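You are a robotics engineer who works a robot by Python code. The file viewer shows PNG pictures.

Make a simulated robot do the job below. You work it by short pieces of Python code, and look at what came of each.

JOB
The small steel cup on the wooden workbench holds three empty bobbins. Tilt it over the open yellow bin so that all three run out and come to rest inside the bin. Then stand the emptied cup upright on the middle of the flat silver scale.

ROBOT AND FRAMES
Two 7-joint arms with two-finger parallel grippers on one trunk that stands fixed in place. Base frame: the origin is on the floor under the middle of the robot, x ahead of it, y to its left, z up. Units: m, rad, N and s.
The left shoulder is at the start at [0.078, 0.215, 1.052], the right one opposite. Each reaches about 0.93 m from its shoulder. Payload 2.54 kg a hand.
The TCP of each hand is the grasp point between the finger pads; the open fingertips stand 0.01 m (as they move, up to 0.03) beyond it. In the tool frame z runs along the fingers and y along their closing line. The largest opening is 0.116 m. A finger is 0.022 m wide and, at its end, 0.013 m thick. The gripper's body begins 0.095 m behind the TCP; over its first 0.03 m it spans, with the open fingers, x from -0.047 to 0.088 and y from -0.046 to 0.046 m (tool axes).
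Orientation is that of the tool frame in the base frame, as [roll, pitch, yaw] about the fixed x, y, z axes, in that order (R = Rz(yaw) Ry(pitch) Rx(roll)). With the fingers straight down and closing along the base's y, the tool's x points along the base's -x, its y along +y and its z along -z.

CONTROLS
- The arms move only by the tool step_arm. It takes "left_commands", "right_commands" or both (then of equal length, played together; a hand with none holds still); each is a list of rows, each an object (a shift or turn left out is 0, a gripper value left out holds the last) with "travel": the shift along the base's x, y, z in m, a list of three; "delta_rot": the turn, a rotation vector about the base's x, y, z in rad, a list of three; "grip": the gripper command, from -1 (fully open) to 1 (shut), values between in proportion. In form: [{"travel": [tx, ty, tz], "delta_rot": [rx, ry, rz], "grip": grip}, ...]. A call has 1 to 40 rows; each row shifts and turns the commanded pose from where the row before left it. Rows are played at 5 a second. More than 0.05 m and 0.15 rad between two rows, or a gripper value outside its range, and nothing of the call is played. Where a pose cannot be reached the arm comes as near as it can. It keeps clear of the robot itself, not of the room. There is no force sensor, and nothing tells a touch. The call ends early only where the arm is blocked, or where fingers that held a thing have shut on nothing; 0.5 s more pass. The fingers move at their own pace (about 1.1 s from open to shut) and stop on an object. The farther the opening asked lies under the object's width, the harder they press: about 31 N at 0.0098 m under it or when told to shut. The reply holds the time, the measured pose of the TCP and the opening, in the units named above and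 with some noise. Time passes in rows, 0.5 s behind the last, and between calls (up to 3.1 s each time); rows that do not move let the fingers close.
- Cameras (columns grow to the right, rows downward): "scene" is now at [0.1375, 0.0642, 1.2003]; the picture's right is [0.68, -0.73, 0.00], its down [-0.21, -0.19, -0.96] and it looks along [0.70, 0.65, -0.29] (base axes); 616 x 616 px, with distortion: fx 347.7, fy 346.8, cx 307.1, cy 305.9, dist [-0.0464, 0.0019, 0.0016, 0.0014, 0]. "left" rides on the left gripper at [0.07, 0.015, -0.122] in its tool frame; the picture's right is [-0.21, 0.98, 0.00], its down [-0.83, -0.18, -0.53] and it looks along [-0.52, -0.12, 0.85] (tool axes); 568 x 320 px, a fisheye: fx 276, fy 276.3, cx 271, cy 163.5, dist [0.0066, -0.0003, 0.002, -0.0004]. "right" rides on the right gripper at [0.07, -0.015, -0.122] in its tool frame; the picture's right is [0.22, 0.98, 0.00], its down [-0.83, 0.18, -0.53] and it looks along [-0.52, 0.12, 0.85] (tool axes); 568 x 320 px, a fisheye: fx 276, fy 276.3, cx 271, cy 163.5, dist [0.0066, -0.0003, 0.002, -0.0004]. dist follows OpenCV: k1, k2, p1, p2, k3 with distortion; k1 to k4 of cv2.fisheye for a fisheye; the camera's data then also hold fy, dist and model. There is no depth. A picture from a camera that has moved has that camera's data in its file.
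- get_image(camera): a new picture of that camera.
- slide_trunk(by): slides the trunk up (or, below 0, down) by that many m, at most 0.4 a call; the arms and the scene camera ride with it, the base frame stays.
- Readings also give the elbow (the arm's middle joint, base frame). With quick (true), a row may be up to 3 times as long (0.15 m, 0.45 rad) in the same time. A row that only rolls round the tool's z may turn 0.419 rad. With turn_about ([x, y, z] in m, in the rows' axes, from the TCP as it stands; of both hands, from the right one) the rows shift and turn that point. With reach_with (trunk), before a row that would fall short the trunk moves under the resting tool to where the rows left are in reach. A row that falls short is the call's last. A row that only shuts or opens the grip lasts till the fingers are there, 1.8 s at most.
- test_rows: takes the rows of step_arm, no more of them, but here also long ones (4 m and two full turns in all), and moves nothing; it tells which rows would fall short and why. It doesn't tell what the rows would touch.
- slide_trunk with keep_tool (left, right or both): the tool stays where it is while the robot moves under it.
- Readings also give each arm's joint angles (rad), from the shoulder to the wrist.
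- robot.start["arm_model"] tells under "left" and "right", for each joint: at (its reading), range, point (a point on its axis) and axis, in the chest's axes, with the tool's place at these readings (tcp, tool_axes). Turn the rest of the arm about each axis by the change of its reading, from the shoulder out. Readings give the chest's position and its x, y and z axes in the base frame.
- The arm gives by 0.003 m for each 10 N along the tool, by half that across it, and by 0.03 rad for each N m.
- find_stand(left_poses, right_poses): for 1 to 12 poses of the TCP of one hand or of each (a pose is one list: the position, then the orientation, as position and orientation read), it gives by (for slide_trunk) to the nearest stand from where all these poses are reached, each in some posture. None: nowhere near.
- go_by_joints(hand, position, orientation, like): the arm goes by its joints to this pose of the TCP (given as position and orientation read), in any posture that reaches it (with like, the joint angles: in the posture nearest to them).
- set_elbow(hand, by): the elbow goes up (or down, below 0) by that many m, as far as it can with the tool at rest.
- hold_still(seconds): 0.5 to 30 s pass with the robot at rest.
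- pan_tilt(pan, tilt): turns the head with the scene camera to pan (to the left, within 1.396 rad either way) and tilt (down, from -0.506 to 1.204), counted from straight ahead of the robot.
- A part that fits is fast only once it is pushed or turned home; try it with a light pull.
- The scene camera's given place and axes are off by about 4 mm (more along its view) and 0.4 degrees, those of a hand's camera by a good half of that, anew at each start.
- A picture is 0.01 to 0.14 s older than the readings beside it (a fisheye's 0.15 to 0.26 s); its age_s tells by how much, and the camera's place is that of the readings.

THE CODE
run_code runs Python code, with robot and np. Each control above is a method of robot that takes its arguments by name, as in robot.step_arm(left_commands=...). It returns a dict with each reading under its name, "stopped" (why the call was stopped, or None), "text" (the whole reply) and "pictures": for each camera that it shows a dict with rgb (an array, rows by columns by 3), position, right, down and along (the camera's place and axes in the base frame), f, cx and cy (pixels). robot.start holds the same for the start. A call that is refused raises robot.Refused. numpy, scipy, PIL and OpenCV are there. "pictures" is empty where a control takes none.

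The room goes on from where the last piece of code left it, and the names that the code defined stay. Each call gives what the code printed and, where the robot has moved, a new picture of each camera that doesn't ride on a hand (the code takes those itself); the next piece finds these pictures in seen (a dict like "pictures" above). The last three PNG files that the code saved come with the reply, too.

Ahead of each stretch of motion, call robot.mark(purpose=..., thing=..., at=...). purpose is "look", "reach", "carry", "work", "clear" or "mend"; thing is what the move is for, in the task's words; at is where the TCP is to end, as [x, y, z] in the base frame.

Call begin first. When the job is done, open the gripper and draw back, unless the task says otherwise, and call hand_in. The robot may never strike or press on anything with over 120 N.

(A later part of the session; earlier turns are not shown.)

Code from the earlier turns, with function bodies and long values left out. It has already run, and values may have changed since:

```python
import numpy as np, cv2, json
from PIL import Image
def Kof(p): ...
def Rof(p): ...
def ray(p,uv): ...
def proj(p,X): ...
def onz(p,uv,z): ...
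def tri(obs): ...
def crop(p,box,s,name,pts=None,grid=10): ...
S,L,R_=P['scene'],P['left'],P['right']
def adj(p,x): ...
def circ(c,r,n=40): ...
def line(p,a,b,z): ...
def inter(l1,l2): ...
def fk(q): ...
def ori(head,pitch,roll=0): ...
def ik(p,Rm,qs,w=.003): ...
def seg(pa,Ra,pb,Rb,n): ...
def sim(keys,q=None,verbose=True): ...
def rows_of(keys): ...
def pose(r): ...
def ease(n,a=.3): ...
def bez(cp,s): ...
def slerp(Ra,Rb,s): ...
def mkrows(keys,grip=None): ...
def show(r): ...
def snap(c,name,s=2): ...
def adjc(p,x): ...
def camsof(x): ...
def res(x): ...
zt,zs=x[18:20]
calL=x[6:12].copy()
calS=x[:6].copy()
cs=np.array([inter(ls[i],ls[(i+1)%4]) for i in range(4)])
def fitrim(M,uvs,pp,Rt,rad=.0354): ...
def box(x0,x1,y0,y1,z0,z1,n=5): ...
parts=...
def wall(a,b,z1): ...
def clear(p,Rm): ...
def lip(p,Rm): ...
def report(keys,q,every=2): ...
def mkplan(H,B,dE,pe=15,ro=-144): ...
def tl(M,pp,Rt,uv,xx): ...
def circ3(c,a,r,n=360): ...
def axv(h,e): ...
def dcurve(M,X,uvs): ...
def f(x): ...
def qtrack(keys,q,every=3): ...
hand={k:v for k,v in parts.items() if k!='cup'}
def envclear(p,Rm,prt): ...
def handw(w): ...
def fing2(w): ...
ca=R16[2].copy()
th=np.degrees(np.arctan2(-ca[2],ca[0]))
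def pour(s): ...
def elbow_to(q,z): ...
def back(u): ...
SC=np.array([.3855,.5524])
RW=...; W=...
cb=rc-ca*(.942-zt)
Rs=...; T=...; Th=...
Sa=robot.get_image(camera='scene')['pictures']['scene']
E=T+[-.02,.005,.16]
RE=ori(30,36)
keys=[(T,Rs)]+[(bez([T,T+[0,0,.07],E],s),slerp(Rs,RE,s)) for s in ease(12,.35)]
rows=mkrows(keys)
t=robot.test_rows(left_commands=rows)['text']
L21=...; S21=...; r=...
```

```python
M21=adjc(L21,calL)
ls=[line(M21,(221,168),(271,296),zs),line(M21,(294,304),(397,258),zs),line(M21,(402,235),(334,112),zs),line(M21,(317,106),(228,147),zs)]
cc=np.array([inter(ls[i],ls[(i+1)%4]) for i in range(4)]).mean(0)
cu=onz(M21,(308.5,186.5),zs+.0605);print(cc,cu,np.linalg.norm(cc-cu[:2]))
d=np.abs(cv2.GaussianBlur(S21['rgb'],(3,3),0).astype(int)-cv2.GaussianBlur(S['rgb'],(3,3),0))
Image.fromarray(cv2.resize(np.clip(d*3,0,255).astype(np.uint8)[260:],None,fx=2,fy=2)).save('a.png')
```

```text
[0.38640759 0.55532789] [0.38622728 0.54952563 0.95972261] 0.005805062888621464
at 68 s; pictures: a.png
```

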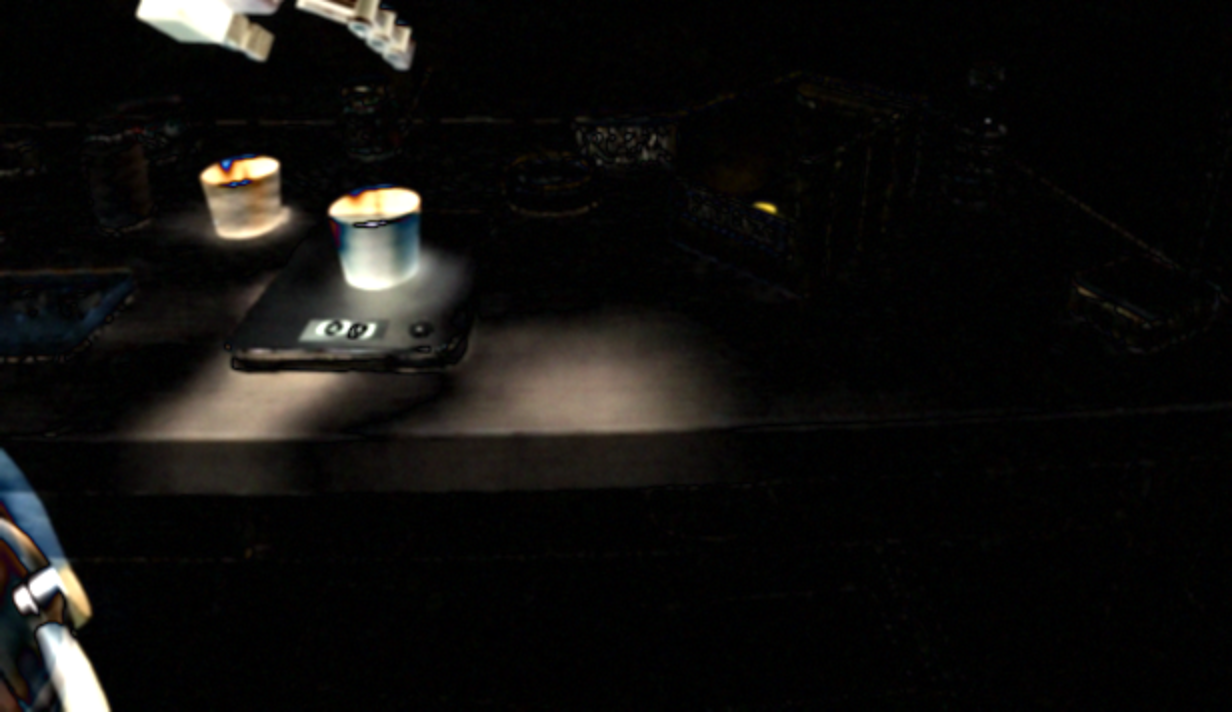

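Request:
hand_in()

```text
Handed in.
```

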